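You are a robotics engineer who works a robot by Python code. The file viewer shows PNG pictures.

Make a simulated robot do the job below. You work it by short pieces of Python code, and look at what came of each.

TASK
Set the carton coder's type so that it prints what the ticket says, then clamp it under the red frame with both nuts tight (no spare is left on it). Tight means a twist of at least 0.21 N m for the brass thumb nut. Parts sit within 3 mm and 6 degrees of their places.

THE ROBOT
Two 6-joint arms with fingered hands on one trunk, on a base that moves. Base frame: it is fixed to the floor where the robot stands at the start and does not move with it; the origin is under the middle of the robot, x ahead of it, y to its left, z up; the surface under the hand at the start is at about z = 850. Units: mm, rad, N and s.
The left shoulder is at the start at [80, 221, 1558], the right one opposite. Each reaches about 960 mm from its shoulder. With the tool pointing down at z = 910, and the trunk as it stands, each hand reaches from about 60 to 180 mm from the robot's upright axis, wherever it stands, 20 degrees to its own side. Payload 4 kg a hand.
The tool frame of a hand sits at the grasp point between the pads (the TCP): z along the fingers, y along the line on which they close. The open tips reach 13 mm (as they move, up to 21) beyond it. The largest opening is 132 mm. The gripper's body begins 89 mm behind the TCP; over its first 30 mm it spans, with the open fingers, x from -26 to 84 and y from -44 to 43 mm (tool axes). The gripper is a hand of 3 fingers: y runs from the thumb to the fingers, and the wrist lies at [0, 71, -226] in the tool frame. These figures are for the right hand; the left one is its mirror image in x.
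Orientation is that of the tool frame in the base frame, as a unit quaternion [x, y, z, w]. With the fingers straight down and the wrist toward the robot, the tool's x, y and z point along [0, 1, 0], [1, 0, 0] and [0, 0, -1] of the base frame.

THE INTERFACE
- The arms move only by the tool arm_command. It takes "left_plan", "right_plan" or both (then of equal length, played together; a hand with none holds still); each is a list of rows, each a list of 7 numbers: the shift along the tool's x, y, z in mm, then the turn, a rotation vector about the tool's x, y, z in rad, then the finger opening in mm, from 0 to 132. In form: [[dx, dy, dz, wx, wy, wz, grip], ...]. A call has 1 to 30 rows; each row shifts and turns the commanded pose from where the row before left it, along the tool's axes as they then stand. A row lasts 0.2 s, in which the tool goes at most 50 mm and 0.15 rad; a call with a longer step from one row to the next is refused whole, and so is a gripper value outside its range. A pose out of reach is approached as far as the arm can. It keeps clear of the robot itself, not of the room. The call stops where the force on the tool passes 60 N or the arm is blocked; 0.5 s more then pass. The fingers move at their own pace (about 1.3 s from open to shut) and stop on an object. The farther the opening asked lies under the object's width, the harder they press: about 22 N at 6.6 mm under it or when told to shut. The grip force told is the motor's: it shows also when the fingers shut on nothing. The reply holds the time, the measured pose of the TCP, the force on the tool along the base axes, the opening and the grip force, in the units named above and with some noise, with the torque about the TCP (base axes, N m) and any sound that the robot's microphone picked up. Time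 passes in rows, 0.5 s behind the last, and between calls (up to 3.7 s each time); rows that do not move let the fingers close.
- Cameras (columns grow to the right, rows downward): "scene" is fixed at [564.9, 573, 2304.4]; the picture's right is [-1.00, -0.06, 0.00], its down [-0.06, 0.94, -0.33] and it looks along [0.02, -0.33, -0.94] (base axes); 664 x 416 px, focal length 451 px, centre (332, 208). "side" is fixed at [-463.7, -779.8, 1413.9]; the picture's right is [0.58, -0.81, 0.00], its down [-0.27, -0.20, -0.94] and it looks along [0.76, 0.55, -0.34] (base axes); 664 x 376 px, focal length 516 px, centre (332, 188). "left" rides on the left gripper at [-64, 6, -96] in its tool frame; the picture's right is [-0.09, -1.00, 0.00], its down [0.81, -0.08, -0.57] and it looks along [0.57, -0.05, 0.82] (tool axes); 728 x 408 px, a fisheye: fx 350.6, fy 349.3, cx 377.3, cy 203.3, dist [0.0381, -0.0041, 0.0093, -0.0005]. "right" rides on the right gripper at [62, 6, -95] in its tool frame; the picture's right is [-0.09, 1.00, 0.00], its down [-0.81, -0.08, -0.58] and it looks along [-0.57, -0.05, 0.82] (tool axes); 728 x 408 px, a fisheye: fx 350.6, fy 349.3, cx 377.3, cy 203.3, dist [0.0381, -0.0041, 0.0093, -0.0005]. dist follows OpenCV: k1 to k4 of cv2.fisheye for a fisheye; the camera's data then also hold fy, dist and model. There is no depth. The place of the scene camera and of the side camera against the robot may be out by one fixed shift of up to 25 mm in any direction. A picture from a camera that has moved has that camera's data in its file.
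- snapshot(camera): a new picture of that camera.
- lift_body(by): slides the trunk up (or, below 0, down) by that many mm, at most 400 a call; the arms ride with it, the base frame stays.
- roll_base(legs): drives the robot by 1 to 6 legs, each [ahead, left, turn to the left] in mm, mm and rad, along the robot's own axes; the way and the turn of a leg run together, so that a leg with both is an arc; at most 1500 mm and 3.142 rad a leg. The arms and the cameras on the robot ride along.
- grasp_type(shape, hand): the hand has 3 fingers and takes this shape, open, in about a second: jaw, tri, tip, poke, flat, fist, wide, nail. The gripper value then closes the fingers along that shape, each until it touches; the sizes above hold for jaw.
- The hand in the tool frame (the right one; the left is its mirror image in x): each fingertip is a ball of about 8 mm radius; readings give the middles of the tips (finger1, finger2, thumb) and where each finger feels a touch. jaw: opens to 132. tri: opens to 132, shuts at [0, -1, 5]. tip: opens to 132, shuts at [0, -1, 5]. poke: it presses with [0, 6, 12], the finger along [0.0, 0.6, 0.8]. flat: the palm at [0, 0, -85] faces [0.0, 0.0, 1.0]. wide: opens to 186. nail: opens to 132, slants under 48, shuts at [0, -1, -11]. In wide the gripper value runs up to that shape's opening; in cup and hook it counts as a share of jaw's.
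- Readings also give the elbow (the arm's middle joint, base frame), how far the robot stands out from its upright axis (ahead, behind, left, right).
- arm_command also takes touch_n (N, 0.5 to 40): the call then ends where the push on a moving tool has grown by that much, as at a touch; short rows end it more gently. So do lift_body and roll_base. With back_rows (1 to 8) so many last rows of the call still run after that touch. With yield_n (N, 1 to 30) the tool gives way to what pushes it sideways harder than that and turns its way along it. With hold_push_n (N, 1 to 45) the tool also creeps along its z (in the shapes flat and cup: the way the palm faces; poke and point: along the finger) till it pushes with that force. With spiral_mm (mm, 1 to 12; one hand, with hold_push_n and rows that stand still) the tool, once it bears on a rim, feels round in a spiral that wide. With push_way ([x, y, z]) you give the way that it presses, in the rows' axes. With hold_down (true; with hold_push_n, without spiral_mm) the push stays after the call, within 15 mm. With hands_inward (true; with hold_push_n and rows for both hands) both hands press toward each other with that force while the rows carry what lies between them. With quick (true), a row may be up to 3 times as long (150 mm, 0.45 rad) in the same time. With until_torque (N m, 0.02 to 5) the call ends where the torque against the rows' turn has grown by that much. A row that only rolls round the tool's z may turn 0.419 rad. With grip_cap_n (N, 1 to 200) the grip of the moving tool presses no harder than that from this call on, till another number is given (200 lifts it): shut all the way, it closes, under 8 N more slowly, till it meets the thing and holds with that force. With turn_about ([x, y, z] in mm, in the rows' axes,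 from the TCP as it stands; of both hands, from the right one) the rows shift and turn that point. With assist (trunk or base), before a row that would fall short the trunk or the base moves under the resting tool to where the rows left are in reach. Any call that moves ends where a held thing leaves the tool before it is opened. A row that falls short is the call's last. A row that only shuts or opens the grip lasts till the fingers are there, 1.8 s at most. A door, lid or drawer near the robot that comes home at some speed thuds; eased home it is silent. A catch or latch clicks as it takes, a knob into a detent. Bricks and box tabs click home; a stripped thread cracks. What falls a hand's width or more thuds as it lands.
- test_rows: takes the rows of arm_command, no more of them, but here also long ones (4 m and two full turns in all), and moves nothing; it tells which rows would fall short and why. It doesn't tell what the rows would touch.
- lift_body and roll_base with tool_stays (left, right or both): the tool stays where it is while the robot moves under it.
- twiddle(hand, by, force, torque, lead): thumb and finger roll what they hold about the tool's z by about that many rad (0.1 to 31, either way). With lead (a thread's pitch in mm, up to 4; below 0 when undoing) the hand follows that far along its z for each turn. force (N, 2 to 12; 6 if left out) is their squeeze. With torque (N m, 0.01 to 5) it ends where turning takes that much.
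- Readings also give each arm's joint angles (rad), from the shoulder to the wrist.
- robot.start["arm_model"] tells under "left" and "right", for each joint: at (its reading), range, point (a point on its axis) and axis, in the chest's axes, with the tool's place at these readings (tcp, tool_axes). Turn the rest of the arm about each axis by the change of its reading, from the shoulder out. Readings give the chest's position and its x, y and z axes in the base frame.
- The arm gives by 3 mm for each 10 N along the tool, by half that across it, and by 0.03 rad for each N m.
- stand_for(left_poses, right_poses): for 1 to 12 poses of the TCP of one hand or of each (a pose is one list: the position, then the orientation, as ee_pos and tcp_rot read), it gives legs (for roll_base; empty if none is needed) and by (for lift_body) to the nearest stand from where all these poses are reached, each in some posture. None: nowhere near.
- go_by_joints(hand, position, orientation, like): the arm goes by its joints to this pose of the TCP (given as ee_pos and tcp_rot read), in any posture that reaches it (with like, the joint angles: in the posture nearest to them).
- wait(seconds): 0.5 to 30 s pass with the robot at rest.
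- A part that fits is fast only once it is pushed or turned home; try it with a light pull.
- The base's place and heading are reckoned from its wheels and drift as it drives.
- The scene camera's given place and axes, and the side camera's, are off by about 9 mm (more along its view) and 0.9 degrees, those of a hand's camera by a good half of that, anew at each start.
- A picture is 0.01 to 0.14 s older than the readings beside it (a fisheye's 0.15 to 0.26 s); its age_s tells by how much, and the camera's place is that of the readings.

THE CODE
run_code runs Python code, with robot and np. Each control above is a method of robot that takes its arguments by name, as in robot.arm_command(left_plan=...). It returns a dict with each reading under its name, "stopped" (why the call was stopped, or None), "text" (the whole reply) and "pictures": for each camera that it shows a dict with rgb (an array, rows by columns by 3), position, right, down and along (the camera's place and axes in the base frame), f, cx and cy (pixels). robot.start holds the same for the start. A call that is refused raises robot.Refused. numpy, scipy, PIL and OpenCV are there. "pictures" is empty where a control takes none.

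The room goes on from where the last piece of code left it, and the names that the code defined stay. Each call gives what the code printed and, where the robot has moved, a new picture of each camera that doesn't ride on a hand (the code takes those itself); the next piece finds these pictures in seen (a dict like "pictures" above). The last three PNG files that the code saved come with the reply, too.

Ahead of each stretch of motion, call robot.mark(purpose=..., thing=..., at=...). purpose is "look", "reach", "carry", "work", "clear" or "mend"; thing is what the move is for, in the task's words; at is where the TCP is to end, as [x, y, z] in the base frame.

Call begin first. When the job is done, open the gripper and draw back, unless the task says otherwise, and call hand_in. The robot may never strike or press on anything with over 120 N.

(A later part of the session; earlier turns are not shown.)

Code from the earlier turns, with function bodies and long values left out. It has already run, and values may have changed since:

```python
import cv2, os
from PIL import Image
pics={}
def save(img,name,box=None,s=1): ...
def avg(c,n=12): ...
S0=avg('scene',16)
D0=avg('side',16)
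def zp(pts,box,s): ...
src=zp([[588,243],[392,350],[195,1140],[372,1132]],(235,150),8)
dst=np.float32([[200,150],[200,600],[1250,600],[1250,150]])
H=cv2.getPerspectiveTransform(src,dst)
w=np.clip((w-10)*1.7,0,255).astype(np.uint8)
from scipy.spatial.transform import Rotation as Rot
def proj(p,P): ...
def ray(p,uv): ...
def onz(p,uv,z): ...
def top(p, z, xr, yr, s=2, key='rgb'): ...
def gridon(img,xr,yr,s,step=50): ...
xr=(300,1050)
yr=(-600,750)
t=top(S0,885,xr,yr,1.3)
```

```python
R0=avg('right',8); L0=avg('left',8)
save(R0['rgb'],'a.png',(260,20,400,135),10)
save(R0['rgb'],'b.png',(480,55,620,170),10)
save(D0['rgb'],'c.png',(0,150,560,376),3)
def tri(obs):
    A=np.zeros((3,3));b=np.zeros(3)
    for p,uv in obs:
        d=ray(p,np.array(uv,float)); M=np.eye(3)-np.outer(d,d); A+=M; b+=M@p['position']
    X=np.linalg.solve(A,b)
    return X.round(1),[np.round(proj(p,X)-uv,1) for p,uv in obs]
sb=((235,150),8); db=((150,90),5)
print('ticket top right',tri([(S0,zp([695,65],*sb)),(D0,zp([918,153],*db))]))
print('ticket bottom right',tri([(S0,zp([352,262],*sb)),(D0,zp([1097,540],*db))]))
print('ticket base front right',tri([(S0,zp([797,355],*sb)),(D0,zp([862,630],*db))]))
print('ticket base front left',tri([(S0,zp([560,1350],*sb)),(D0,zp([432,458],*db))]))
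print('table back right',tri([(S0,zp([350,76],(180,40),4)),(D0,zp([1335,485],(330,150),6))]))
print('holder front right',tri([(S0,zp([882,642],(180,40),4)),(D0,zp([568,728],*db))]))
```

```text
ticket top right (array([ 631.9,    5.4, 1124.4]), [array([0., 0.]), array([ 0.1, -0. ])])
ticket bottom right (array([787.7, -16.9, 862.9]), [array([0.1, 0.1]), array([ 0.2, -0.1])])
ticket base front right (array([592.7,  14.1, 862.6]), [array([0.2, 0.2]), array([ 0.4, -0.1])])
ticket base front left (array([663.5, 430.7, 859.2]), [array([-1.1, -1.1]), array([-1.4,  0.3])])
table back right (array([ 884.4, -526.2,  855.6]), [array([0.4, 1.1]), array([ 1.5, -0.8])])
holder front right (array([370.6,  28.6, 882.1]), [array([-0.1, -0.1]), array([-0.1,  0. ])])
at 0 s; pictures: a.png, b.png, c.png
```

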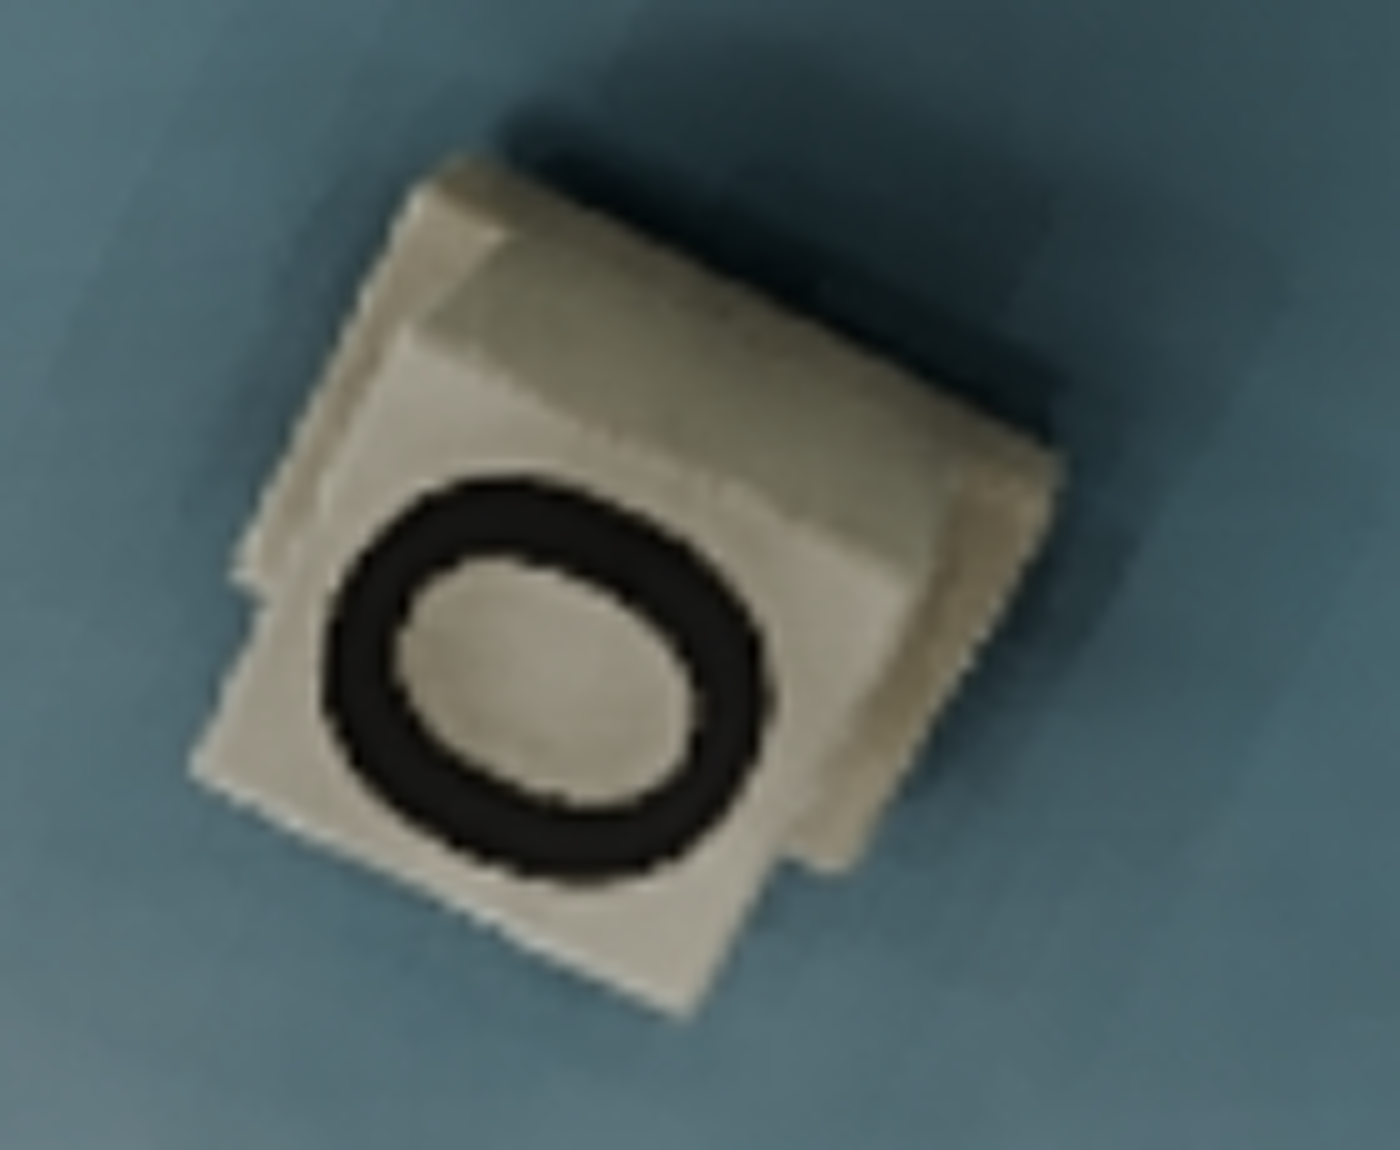

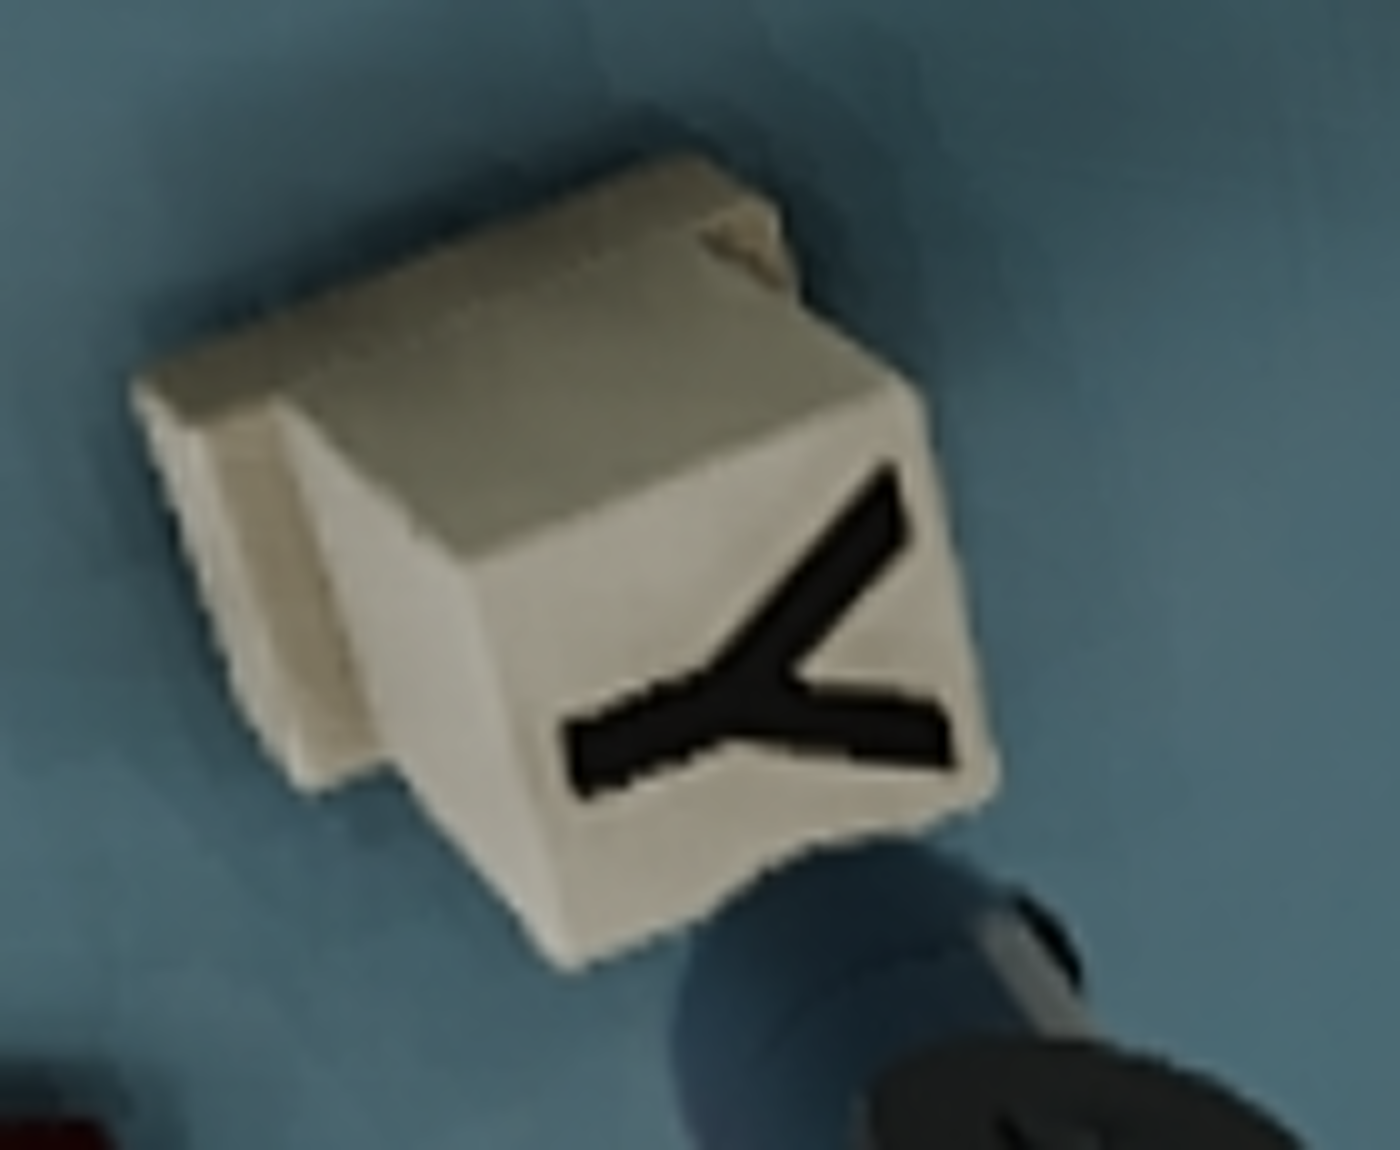

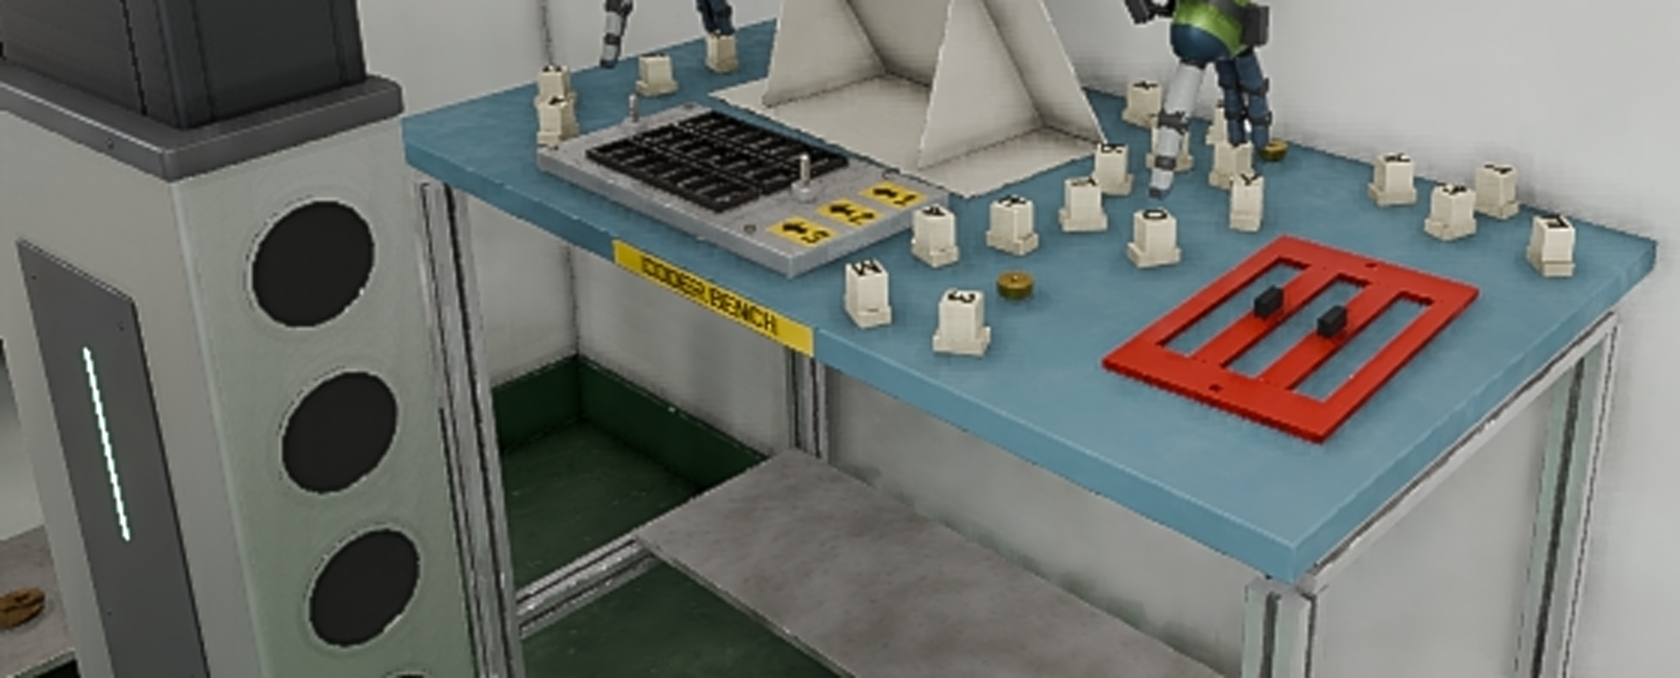

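```python
from scipy.optimize import least_squares
def Rz(a): c,s=np.cos(a),np.sin(a); return np.array([[c,-s,0],[s,c,0],[0,0,1.]])
bO=((260,20),10); bY=((480,55),10)
# local: u along letter-up, v to its left
obsO=[((-1,1,'T'),(410,325)),((1,1,'T'),(920,572)),((1,-1,'T'),(688,1022)),((-1,-1,'T'),(190,770)),((-1,1,'F'),(420,190)),((-1,-1,'F'),(232,577)),((1,-1,'F'),(845,875)),((1,1,'F'),(1060,492)),((-1,1,'B'),(465,152)),((1,1,'B'),(1058,455))]
obsY=[((-1,1,'T'),(470,565)),((1,1,'T'),(915,372)),((1,-1,'T'),(1002,790)),((-1,-1,'T'),(568,975)),((-1,1,'F'),(195,428)),((-1,-1,'F'),(310,797)),((1,1,'F'),(775,203)),((-1,1,'B'),(132,380)),((1,1,'B'),(695,152))]
def bp(k,d):
    W,Lb,Lf,hf,H=d
    return np.array([k[0]*(Lb if k[2]=='T' else Lf)/2,k[1]*W/2,{'T':H,'F':hf,'B':0}[k[2]]])
def res(x):
    r=[]
    for o,b,q in ((obsO,bO,x[5:8]),(obsY,bY,x[8:11])):
        for k,uv in o: r+=list(proj(R0,Rz(q[2])@bp(k,x[:5])+[q[0],q[1],850])-zp(uv,*b))
    return np.array(r)
s=least_squares(res,[22,22,32,10,36,585,-200,-.4,700,-225,.4]); print(s.x.round(2),np.abs(s.fun).max())
print('nut',onz(R0,[105,30],860), tri([(S0,zp([786,458],(180,40),4)),(D0,zp([940,762],*db))]))
print('shelf corner',[onz(D0,zp([637,537],(0,150),3),z).round() for z in (150,200,250,300)], [onz(D0,zp([797,450],(0,150),3),z).round() for z in (150,200,250,300)])
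print('column',[onz(D0,zp(u,(0,150),3),z).round() for u in ([170,180],[402,110]) for z in (1000,1050,1100,1150)])
AM=robot.start['arm_model']
def rotm(ax,a):
    x,y,z=ax;c=np.cos(a);s=np.sin(a);C=1-c
    return np.array([[c+x*x*C,x*y*C-z*s,x*z*C+y*s],[y*x*C+z*s,c+y*y*C,y*z*C-x*s],[z*x*C-y*s,z*y*C+x*s,c+z*z*C]])
JI=[0,1,3,4,5,6]
ARM={}
for h in AM:
    m=AM[h]; ax=np.array(m['axis'],float); 
    for i in JI: ax[i]/=np.linalg.norm(ax[i])
    ARM[h]=dict(at=np.array(m['at']),rng=np.array(m['range']),pt=np.array(m['point']),ax=ax,tcp=np.array(m['tcp']),R=Rot.from_matrix(np.array(m['tool_axes']).T).as_matrix())
def fk(h,q,full=False):
    m=ARM[h]; R=np.eye(3); t=np.zeros(3); P=[];A=[]
    for i in JI:
        P.append(R@m['pt'][i]+t); A.append(R@m['ax'][i])
        Ri=rotm(m['ax'][i],q[i]-m['at'][i]); t=t+R@(m['pt'][i]-Ri@m['pt'][i]); R=R@Ri
    if full: return R@m['tcp']+t,R@m['R'],np.array(P),np.array(A)
    return R@m['tcp']+t,R@m['R']
st=robot.start
for h in ('left','right'):
    p,R=fk(h,st[h+'_joint angles']); C=np.array(st['chest axes']).T
    print(h,C@p+st['chest position'],st[h+'_ee_pos'])
```

```text
[ 2.3360e+01  2.4870e+01  3.5440e+01  1.0280e+01  3.6480e+01  5.7431e+02
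 -1.9858e+02 -6.1000e-01  6.8565e+02 -2.2317e+02  3.7000e-01] 1.2786711734867424
nut [ 452.88810458 -148.46712825  860.        ] (array([ 454.7, -137.3,  878.4]), [array([0.4, 0.5]), array([ 0.9, -0.3])])
shelf corner [array([720., 684., 150.]), array([673., 626., 200.]), array([626., 568., 250.]), array([579., 510., 300.])] [array([1013.,  657.,  150.]), array([955., 600., 200.]), array([897., 543., 250.]), array([838., 487., 300.])]
column [array([  23.,  297., 1000.]), array([ -36.,  167., 1050.]), array([ -95.,   37., 1100.]), array([-153.,  -93., 1150.]), array([ 210.,  294., 1000.]), array([ 128.,  165., 1050.]), array([  47.,   35., 1100.]), array([ -34.,  -95., 1150.])]
left [565.08415261 398.35433947 944.81101814] [569.8, 399.5, 941.3]
right [ 596.59392441 -221.70575007  945.20084961] [600.8, -219.9, 941.7]
at 0 s; pictures: none, as the robot has not moved
```

```python
save(np.clip(S0['f32']*1.6,0,255).astype(np.uint8),'a.png',(200,0,560,416),3)
save(D0['rgb'],'b.png',(290,0,480,230),6)
for z in (0,100):
    print(z,onz(S0,[[308,55],[319,0],[245,380],[238,412]],z).round())
    print(z,onz(S0,[[303,55],[314,0],[238,380],[231,412]],z).round())
print(onz(S0,zp([[350,76],[58,1308],[858,1437],[975,170]],(180,40),4),858).round())
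xr=(380,700);yr=(280,600)
t=top(L0,866,xr,yr,4)
Image.fromarray(gridon(t,xr,yr,4,20)).save('c.png')
```

```text
0 [[  829. -1226.     0.]
 [  793. -1658.     0.]
 [  976.   656.     0.]
 [  990.   797.     0.]]
0 [[  859. -1224.     0.]
 [  825. -1655.     0.]
 [ 1009.   658.     0.]
 [ 1023.   799.     0.]]
100 [[  817. -1148.   100.]
 [  783. -1561.   100.]
 [  958.   652.   100.]
 [  972.   787.   100.]]
100 [[  847. -1146.   100.]
 [  814. -1559.   100.]
 [  990.   654.   100.]
 [ 1003.   789.   100.]]
[[ 886. -529.  858.]
 [ 981.  597.  858.]
 [ 376.  649.  858.]
 [ 286. -461.  858.]]
at 0 s; pictures: a.png, b.png, c.png
```

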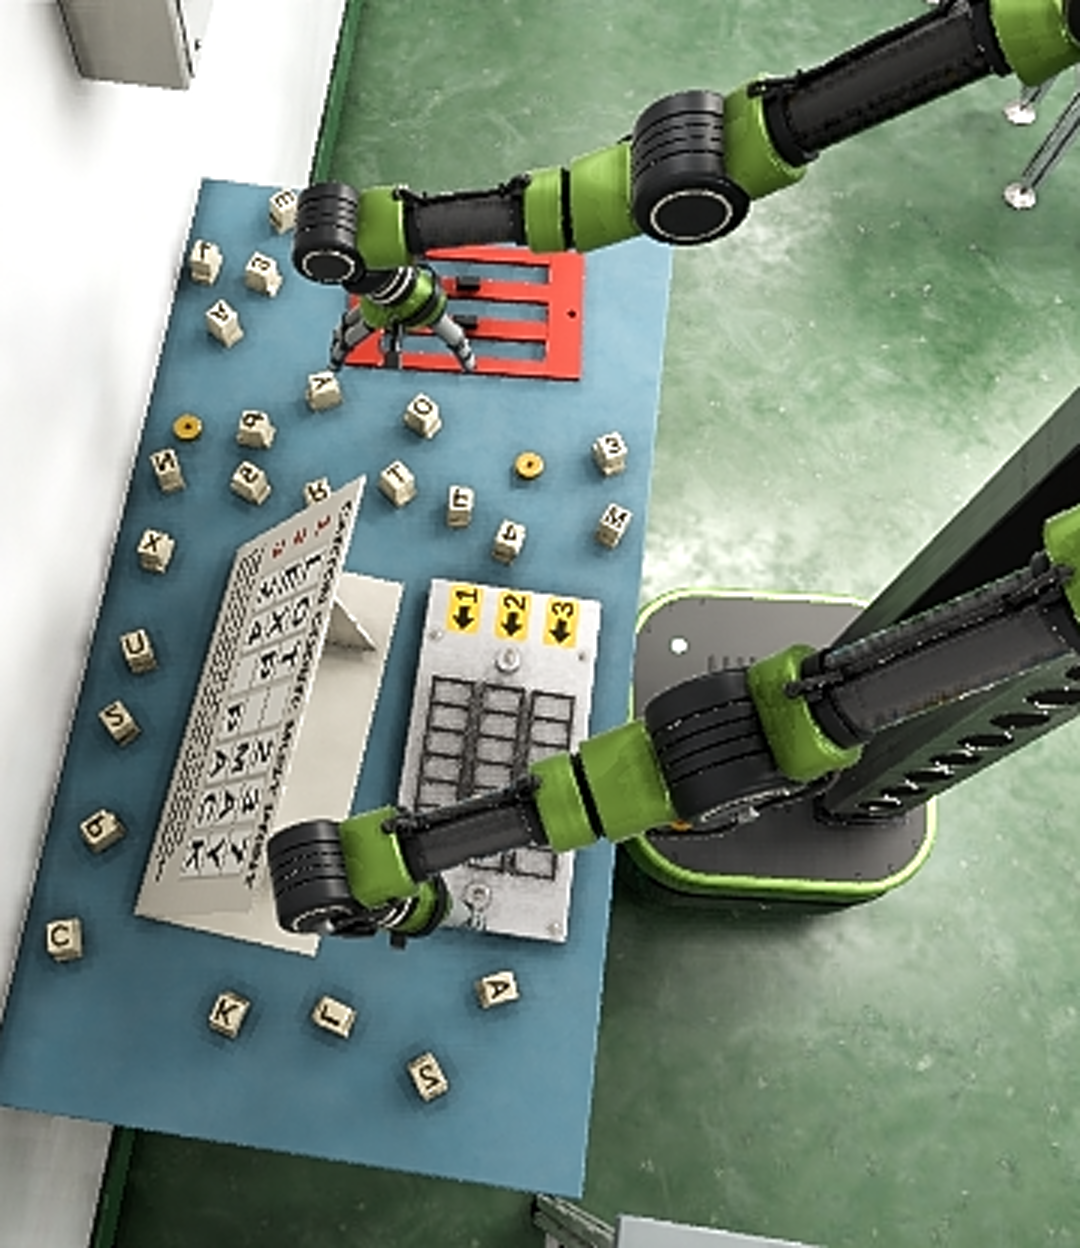

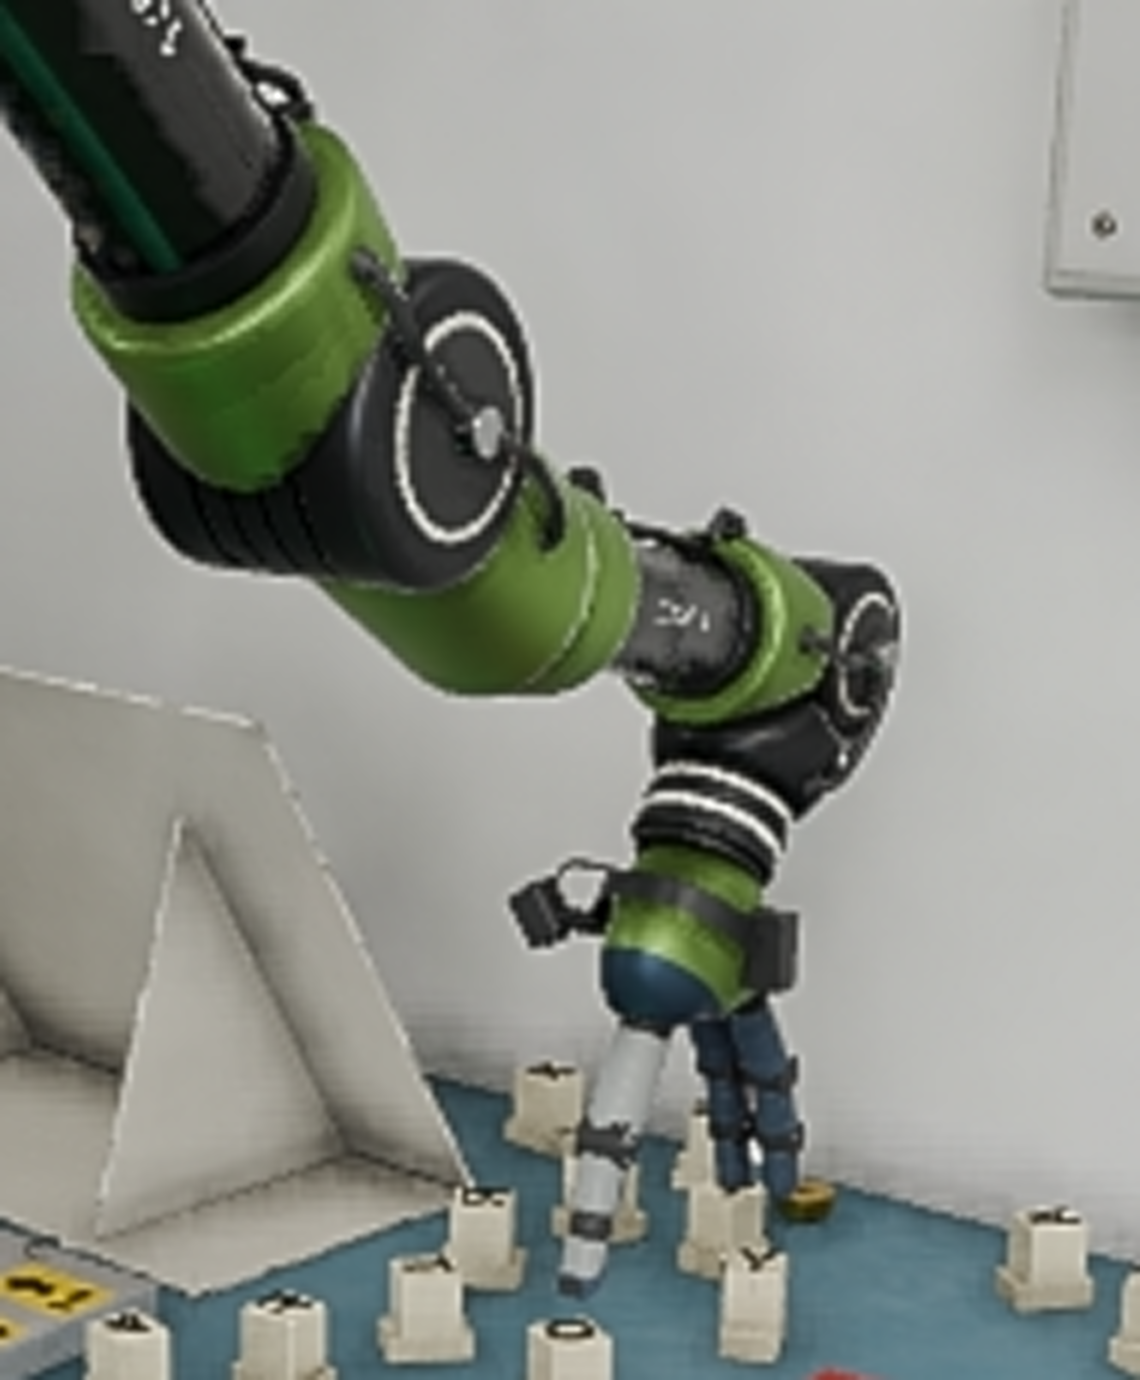

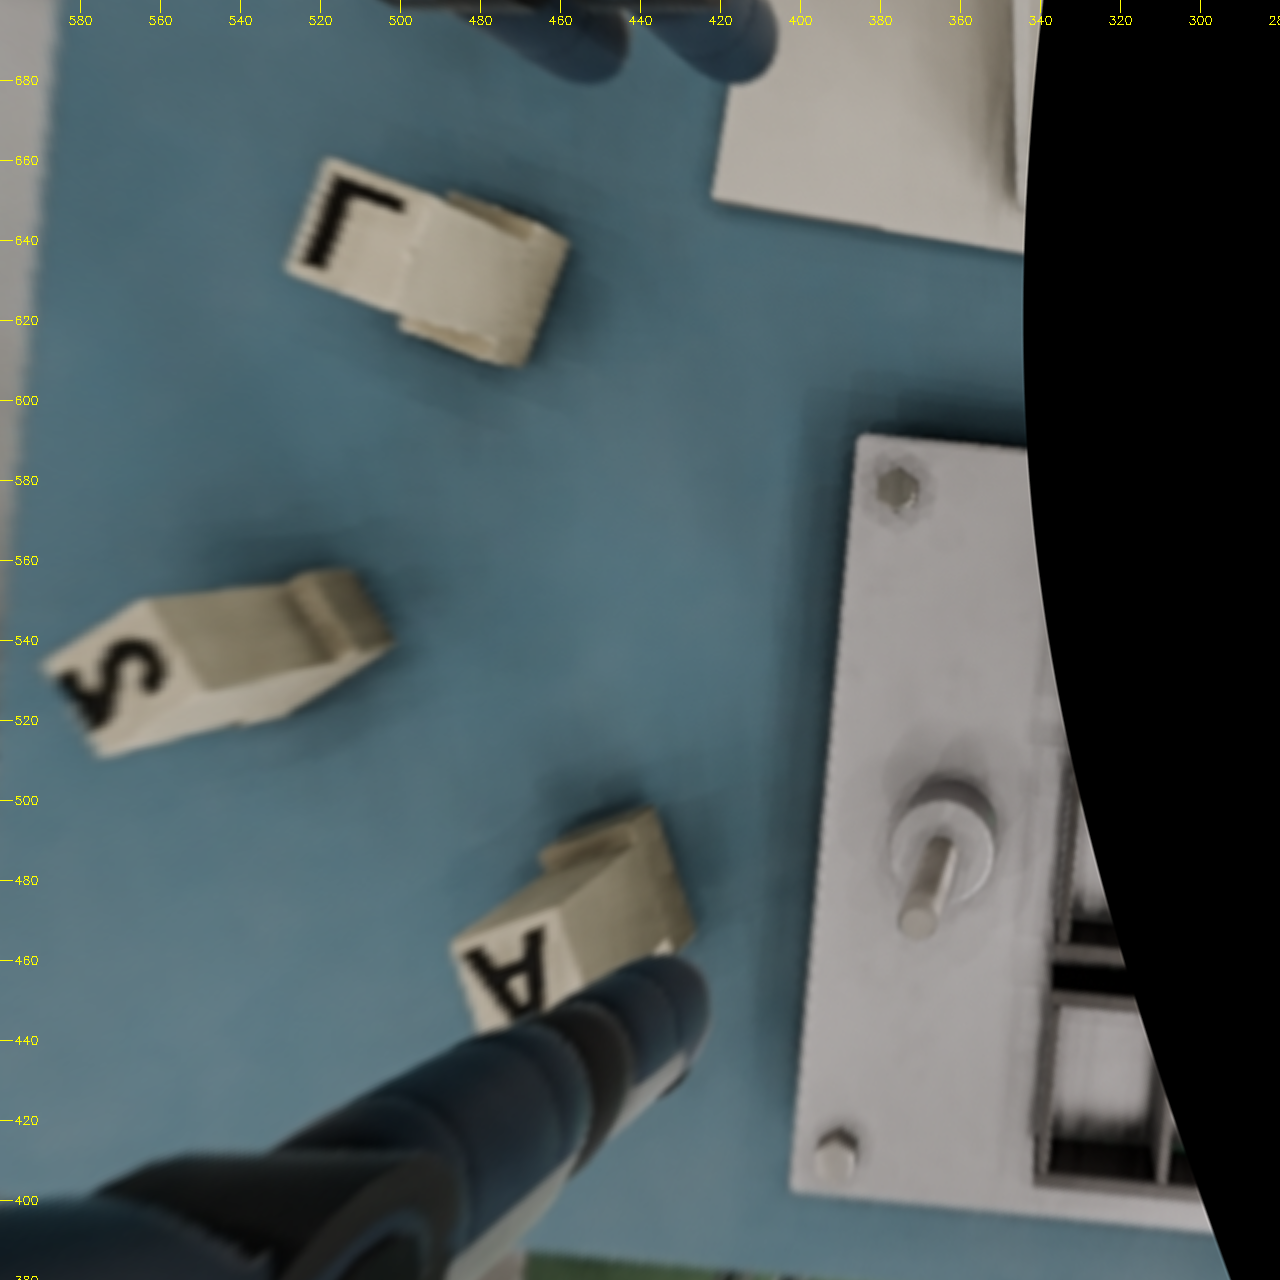

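```python
r=robot.snapshot(camera='right'); print(r.keys(), r['text'])
for i in range(4):
    p=robot.snapshot(camera='right')['pictures']['right']; print(p['position'],p['along'],p['age_s'])
xr=(320,980);yr=(-540,40)
t=top(S0,893,xr,yr,2.2,key='f32')
Image.fromarray(gridon(np.clip(t*1.5,0,255).astype(np.uint8),xr,yr,2.2)).save('a.png')
xr=(380,980);yr=(60,620)
t=top(S0,893,xr,yr,2.2,key='f32')
Image.fromarray(gridon(np.clip(t*1.5,0,255).astype(np.uint8),xr,yr,2.2)).save('b.png')
print(robot.test_rows(right_plan=[[0,0,0,0,0,0.1,60]]))
```

```text
dict_keys(['stopped', 'text', 'taken', 'pictures']) taken
[ 605.6 -158.3 1035.6] [-0.0541 -0.574  -0.8171] 0.197
[ 605.6 -158.3 1035.6] [-0.0541 -0.574  -0.8171] 0.197
[ 605.6 -158.3 1035.6] [-0.0541 -0.574  -0.8171] 0.197
[ 605.6 -158.3 1035.6] [-0.0541 -0.574  -0.8171] 0.197
{'stopped': None, 'text': 'every row is in reach\nright fingertips at the last pose, as now bent (base frame): [[673.0, -216.0, 939.0], [671.0, -240.0, 939.0], [524.0, -213.0, 940.0]]', 'every row is in reach': '', 'right fingertips at the last pose, as now bent (base frame)': [[673.0, -216.0, 939.0], [671.0, -240.0, 939.0], [524.0, -213.0, 940.0]], 'pictures': {}}
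at 0 s; pictures: scene, side, a.png, b.png
```

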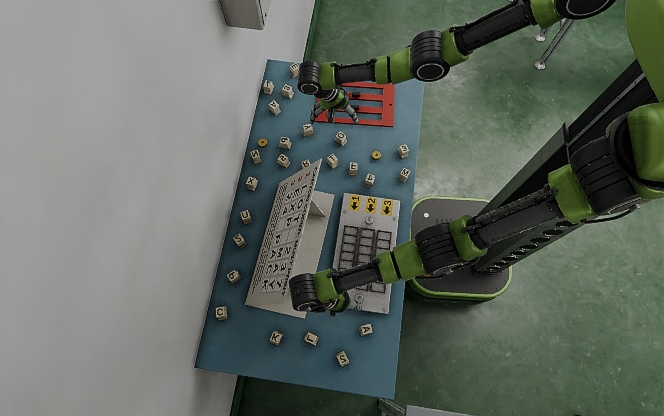

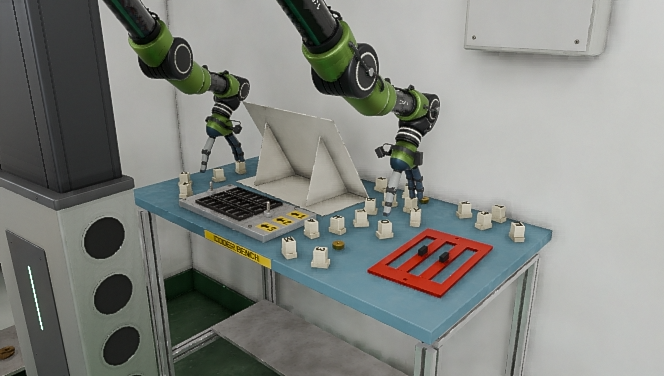

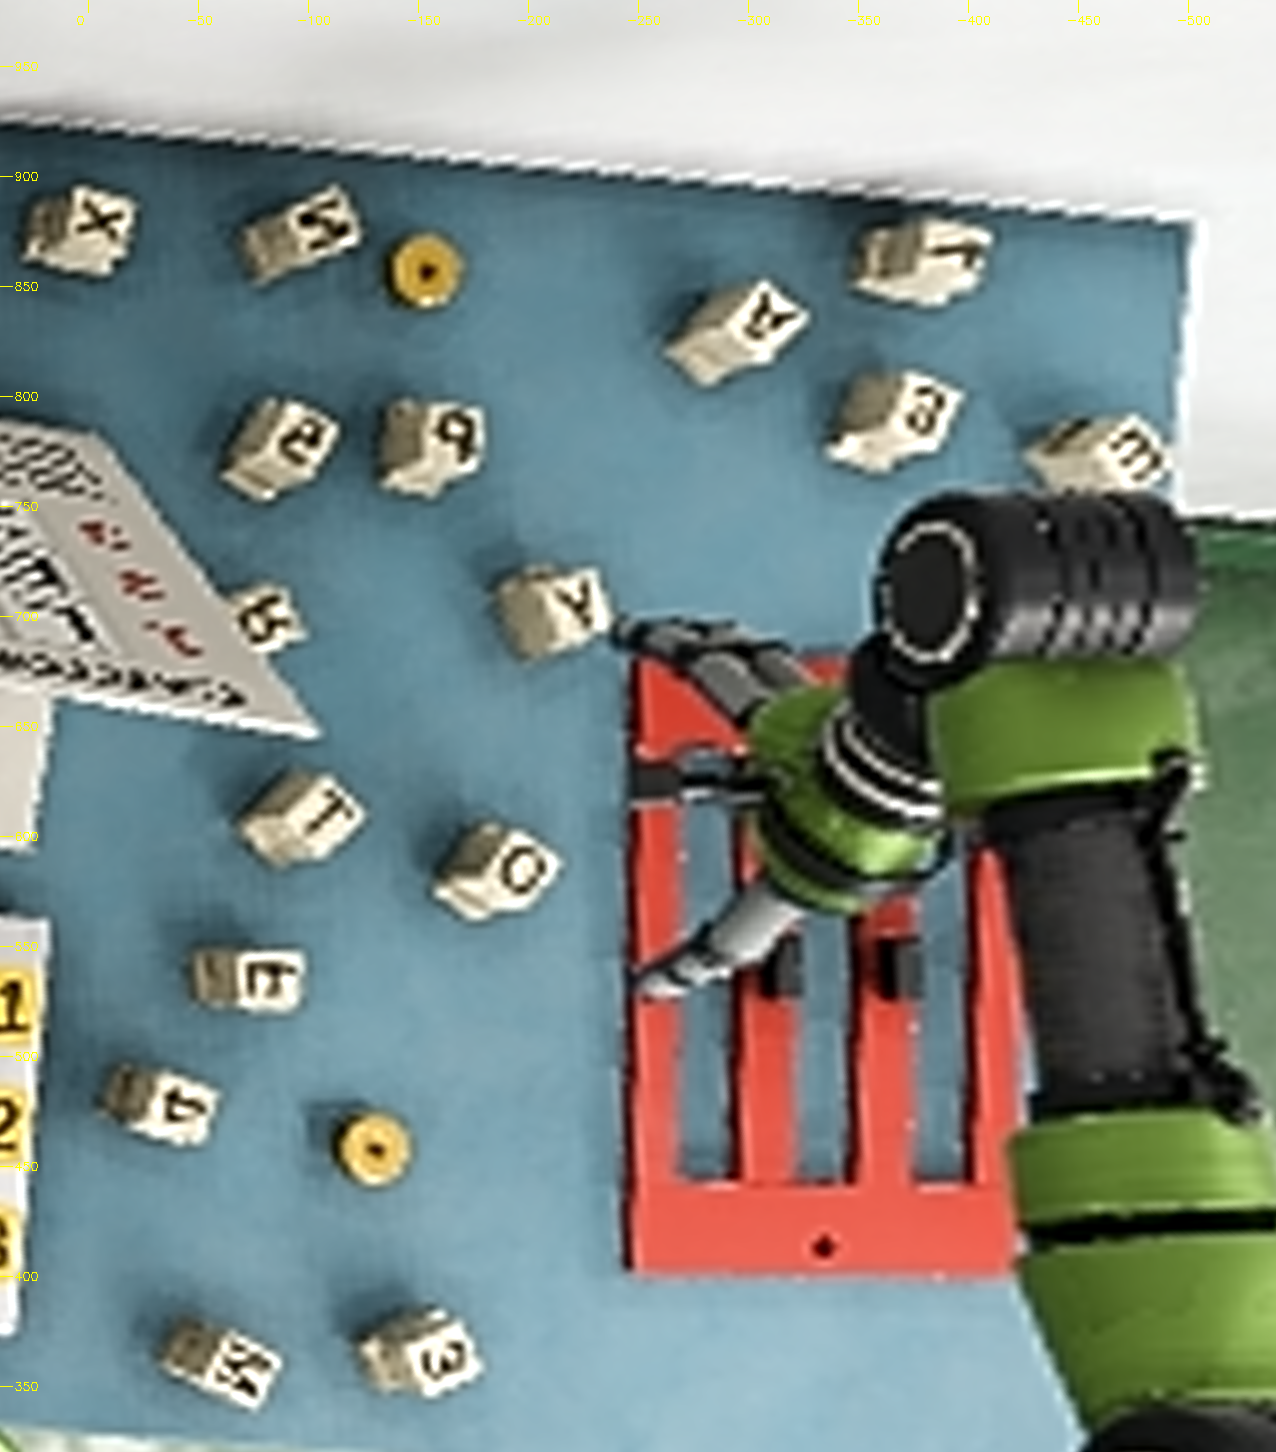

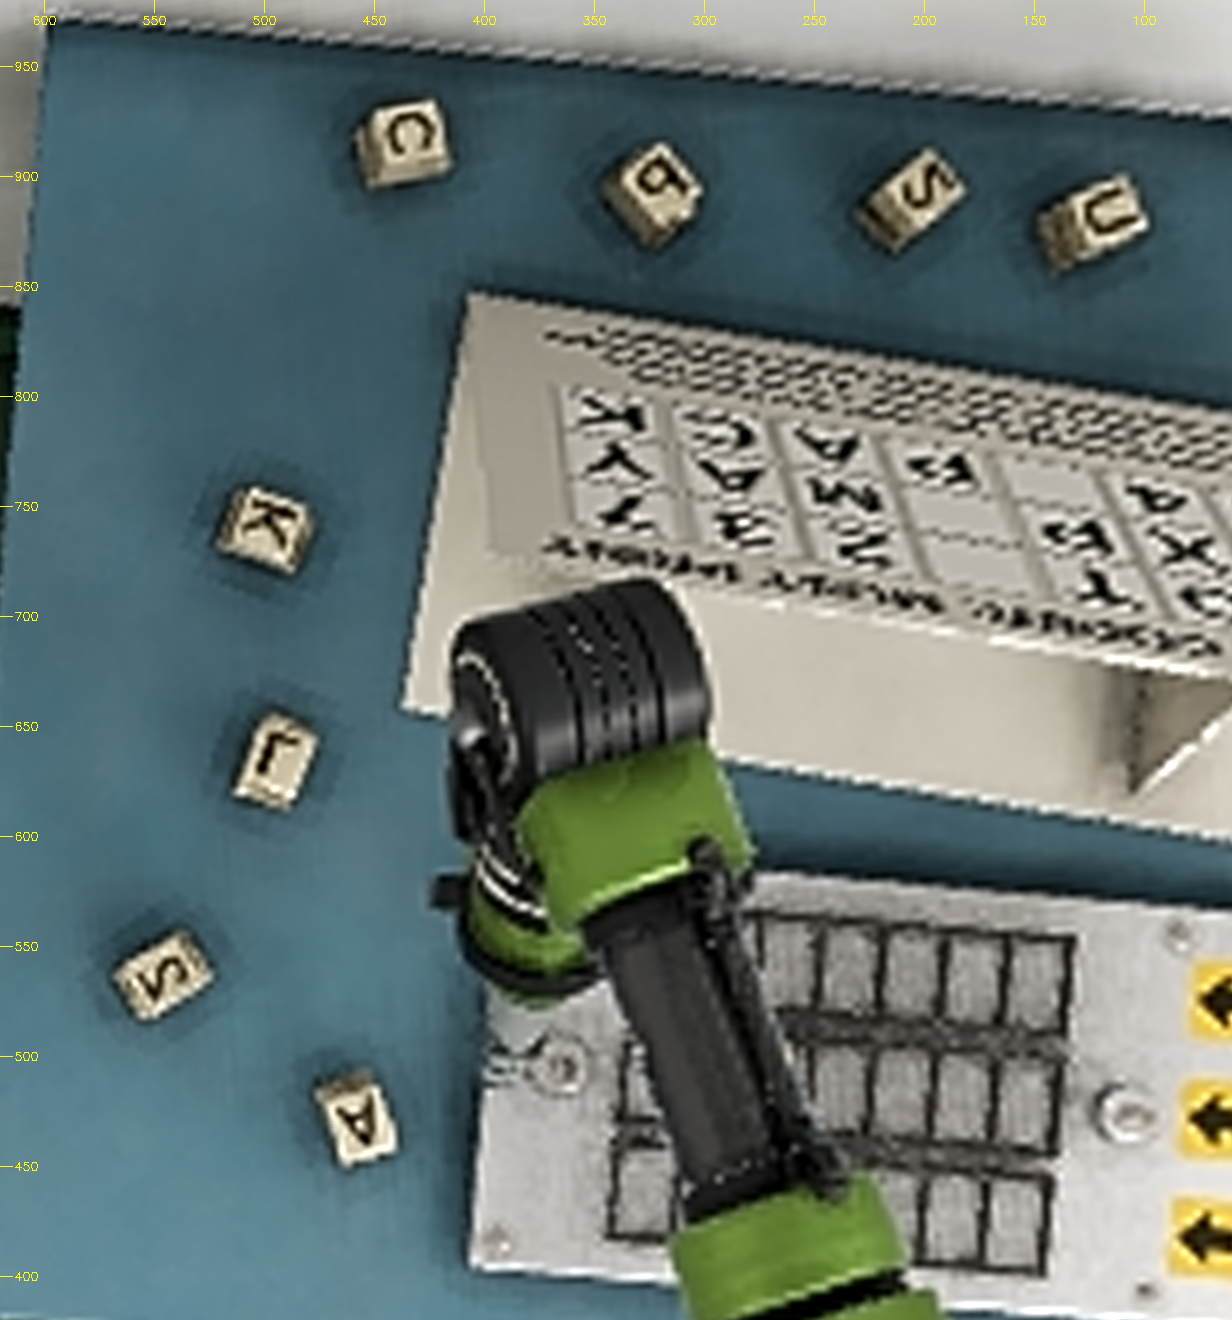

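```python
B0={'X':(882,-8),'N':(880,-108),'s5':(780,-98),'P1':(784,-167),'Y':(707,-222),'A1':(838,-310),'7':(866,-392),'s8':(793,-380),'E':(773,-475),'T':(612,-110),'O':(584,-195),'F':(535,-83),'4':(476,-43),'M':(358,-70),'3':(363,-160),'R':(699,-80),
'C':(921,434),'P2':(900,319),'2b':(896,200),'U':(886,115),'K':(747,498),'L':(635,495),'2a':(535,546),'A2':(469,459)}
tiles=[]
for k,(x,y) in B0.items():
    xr=(x-32,x+32);yr=(y-26,y+38)
    s=4
    xs=xr[1]-(np.arange(256)+.5)/s; ys=yr[1]-(np.arange(256)+.5)/s
    X,Y=np.meshgrid(xs,ys,indexing='ij'); uv=proj(S0,np.stack([X,Y,np.full_like(X,893)],-1)).astype(np.float32)
    t=cv2.remap(S0['f32'],uv[...,0],uv[...,1],cv2.INTER_LANCZOS4)
    t=np.ascontiguousarray(np.clip(t*1.4,0,255).astype(np.uint8)); cv2.putText(t,k,(4,20),0,0.7,(255,255,0),2); tiles.append(t)
Image.fromarray(np.vstack([np.hstack(tiles[i:i+6]) for i in range(0,24,6)])).save('a.png')
xr=(320,950);yr=(-540,-100)
t=top(R0,880,xr,yr,2.2)
Image.fromarray(gridon(np.clip(t*1.3,0,255).astype(np.uint8),xr,yr,2.2)).save('b.png')
```

```text
at 0 s; pictures: a.png, b.png
```

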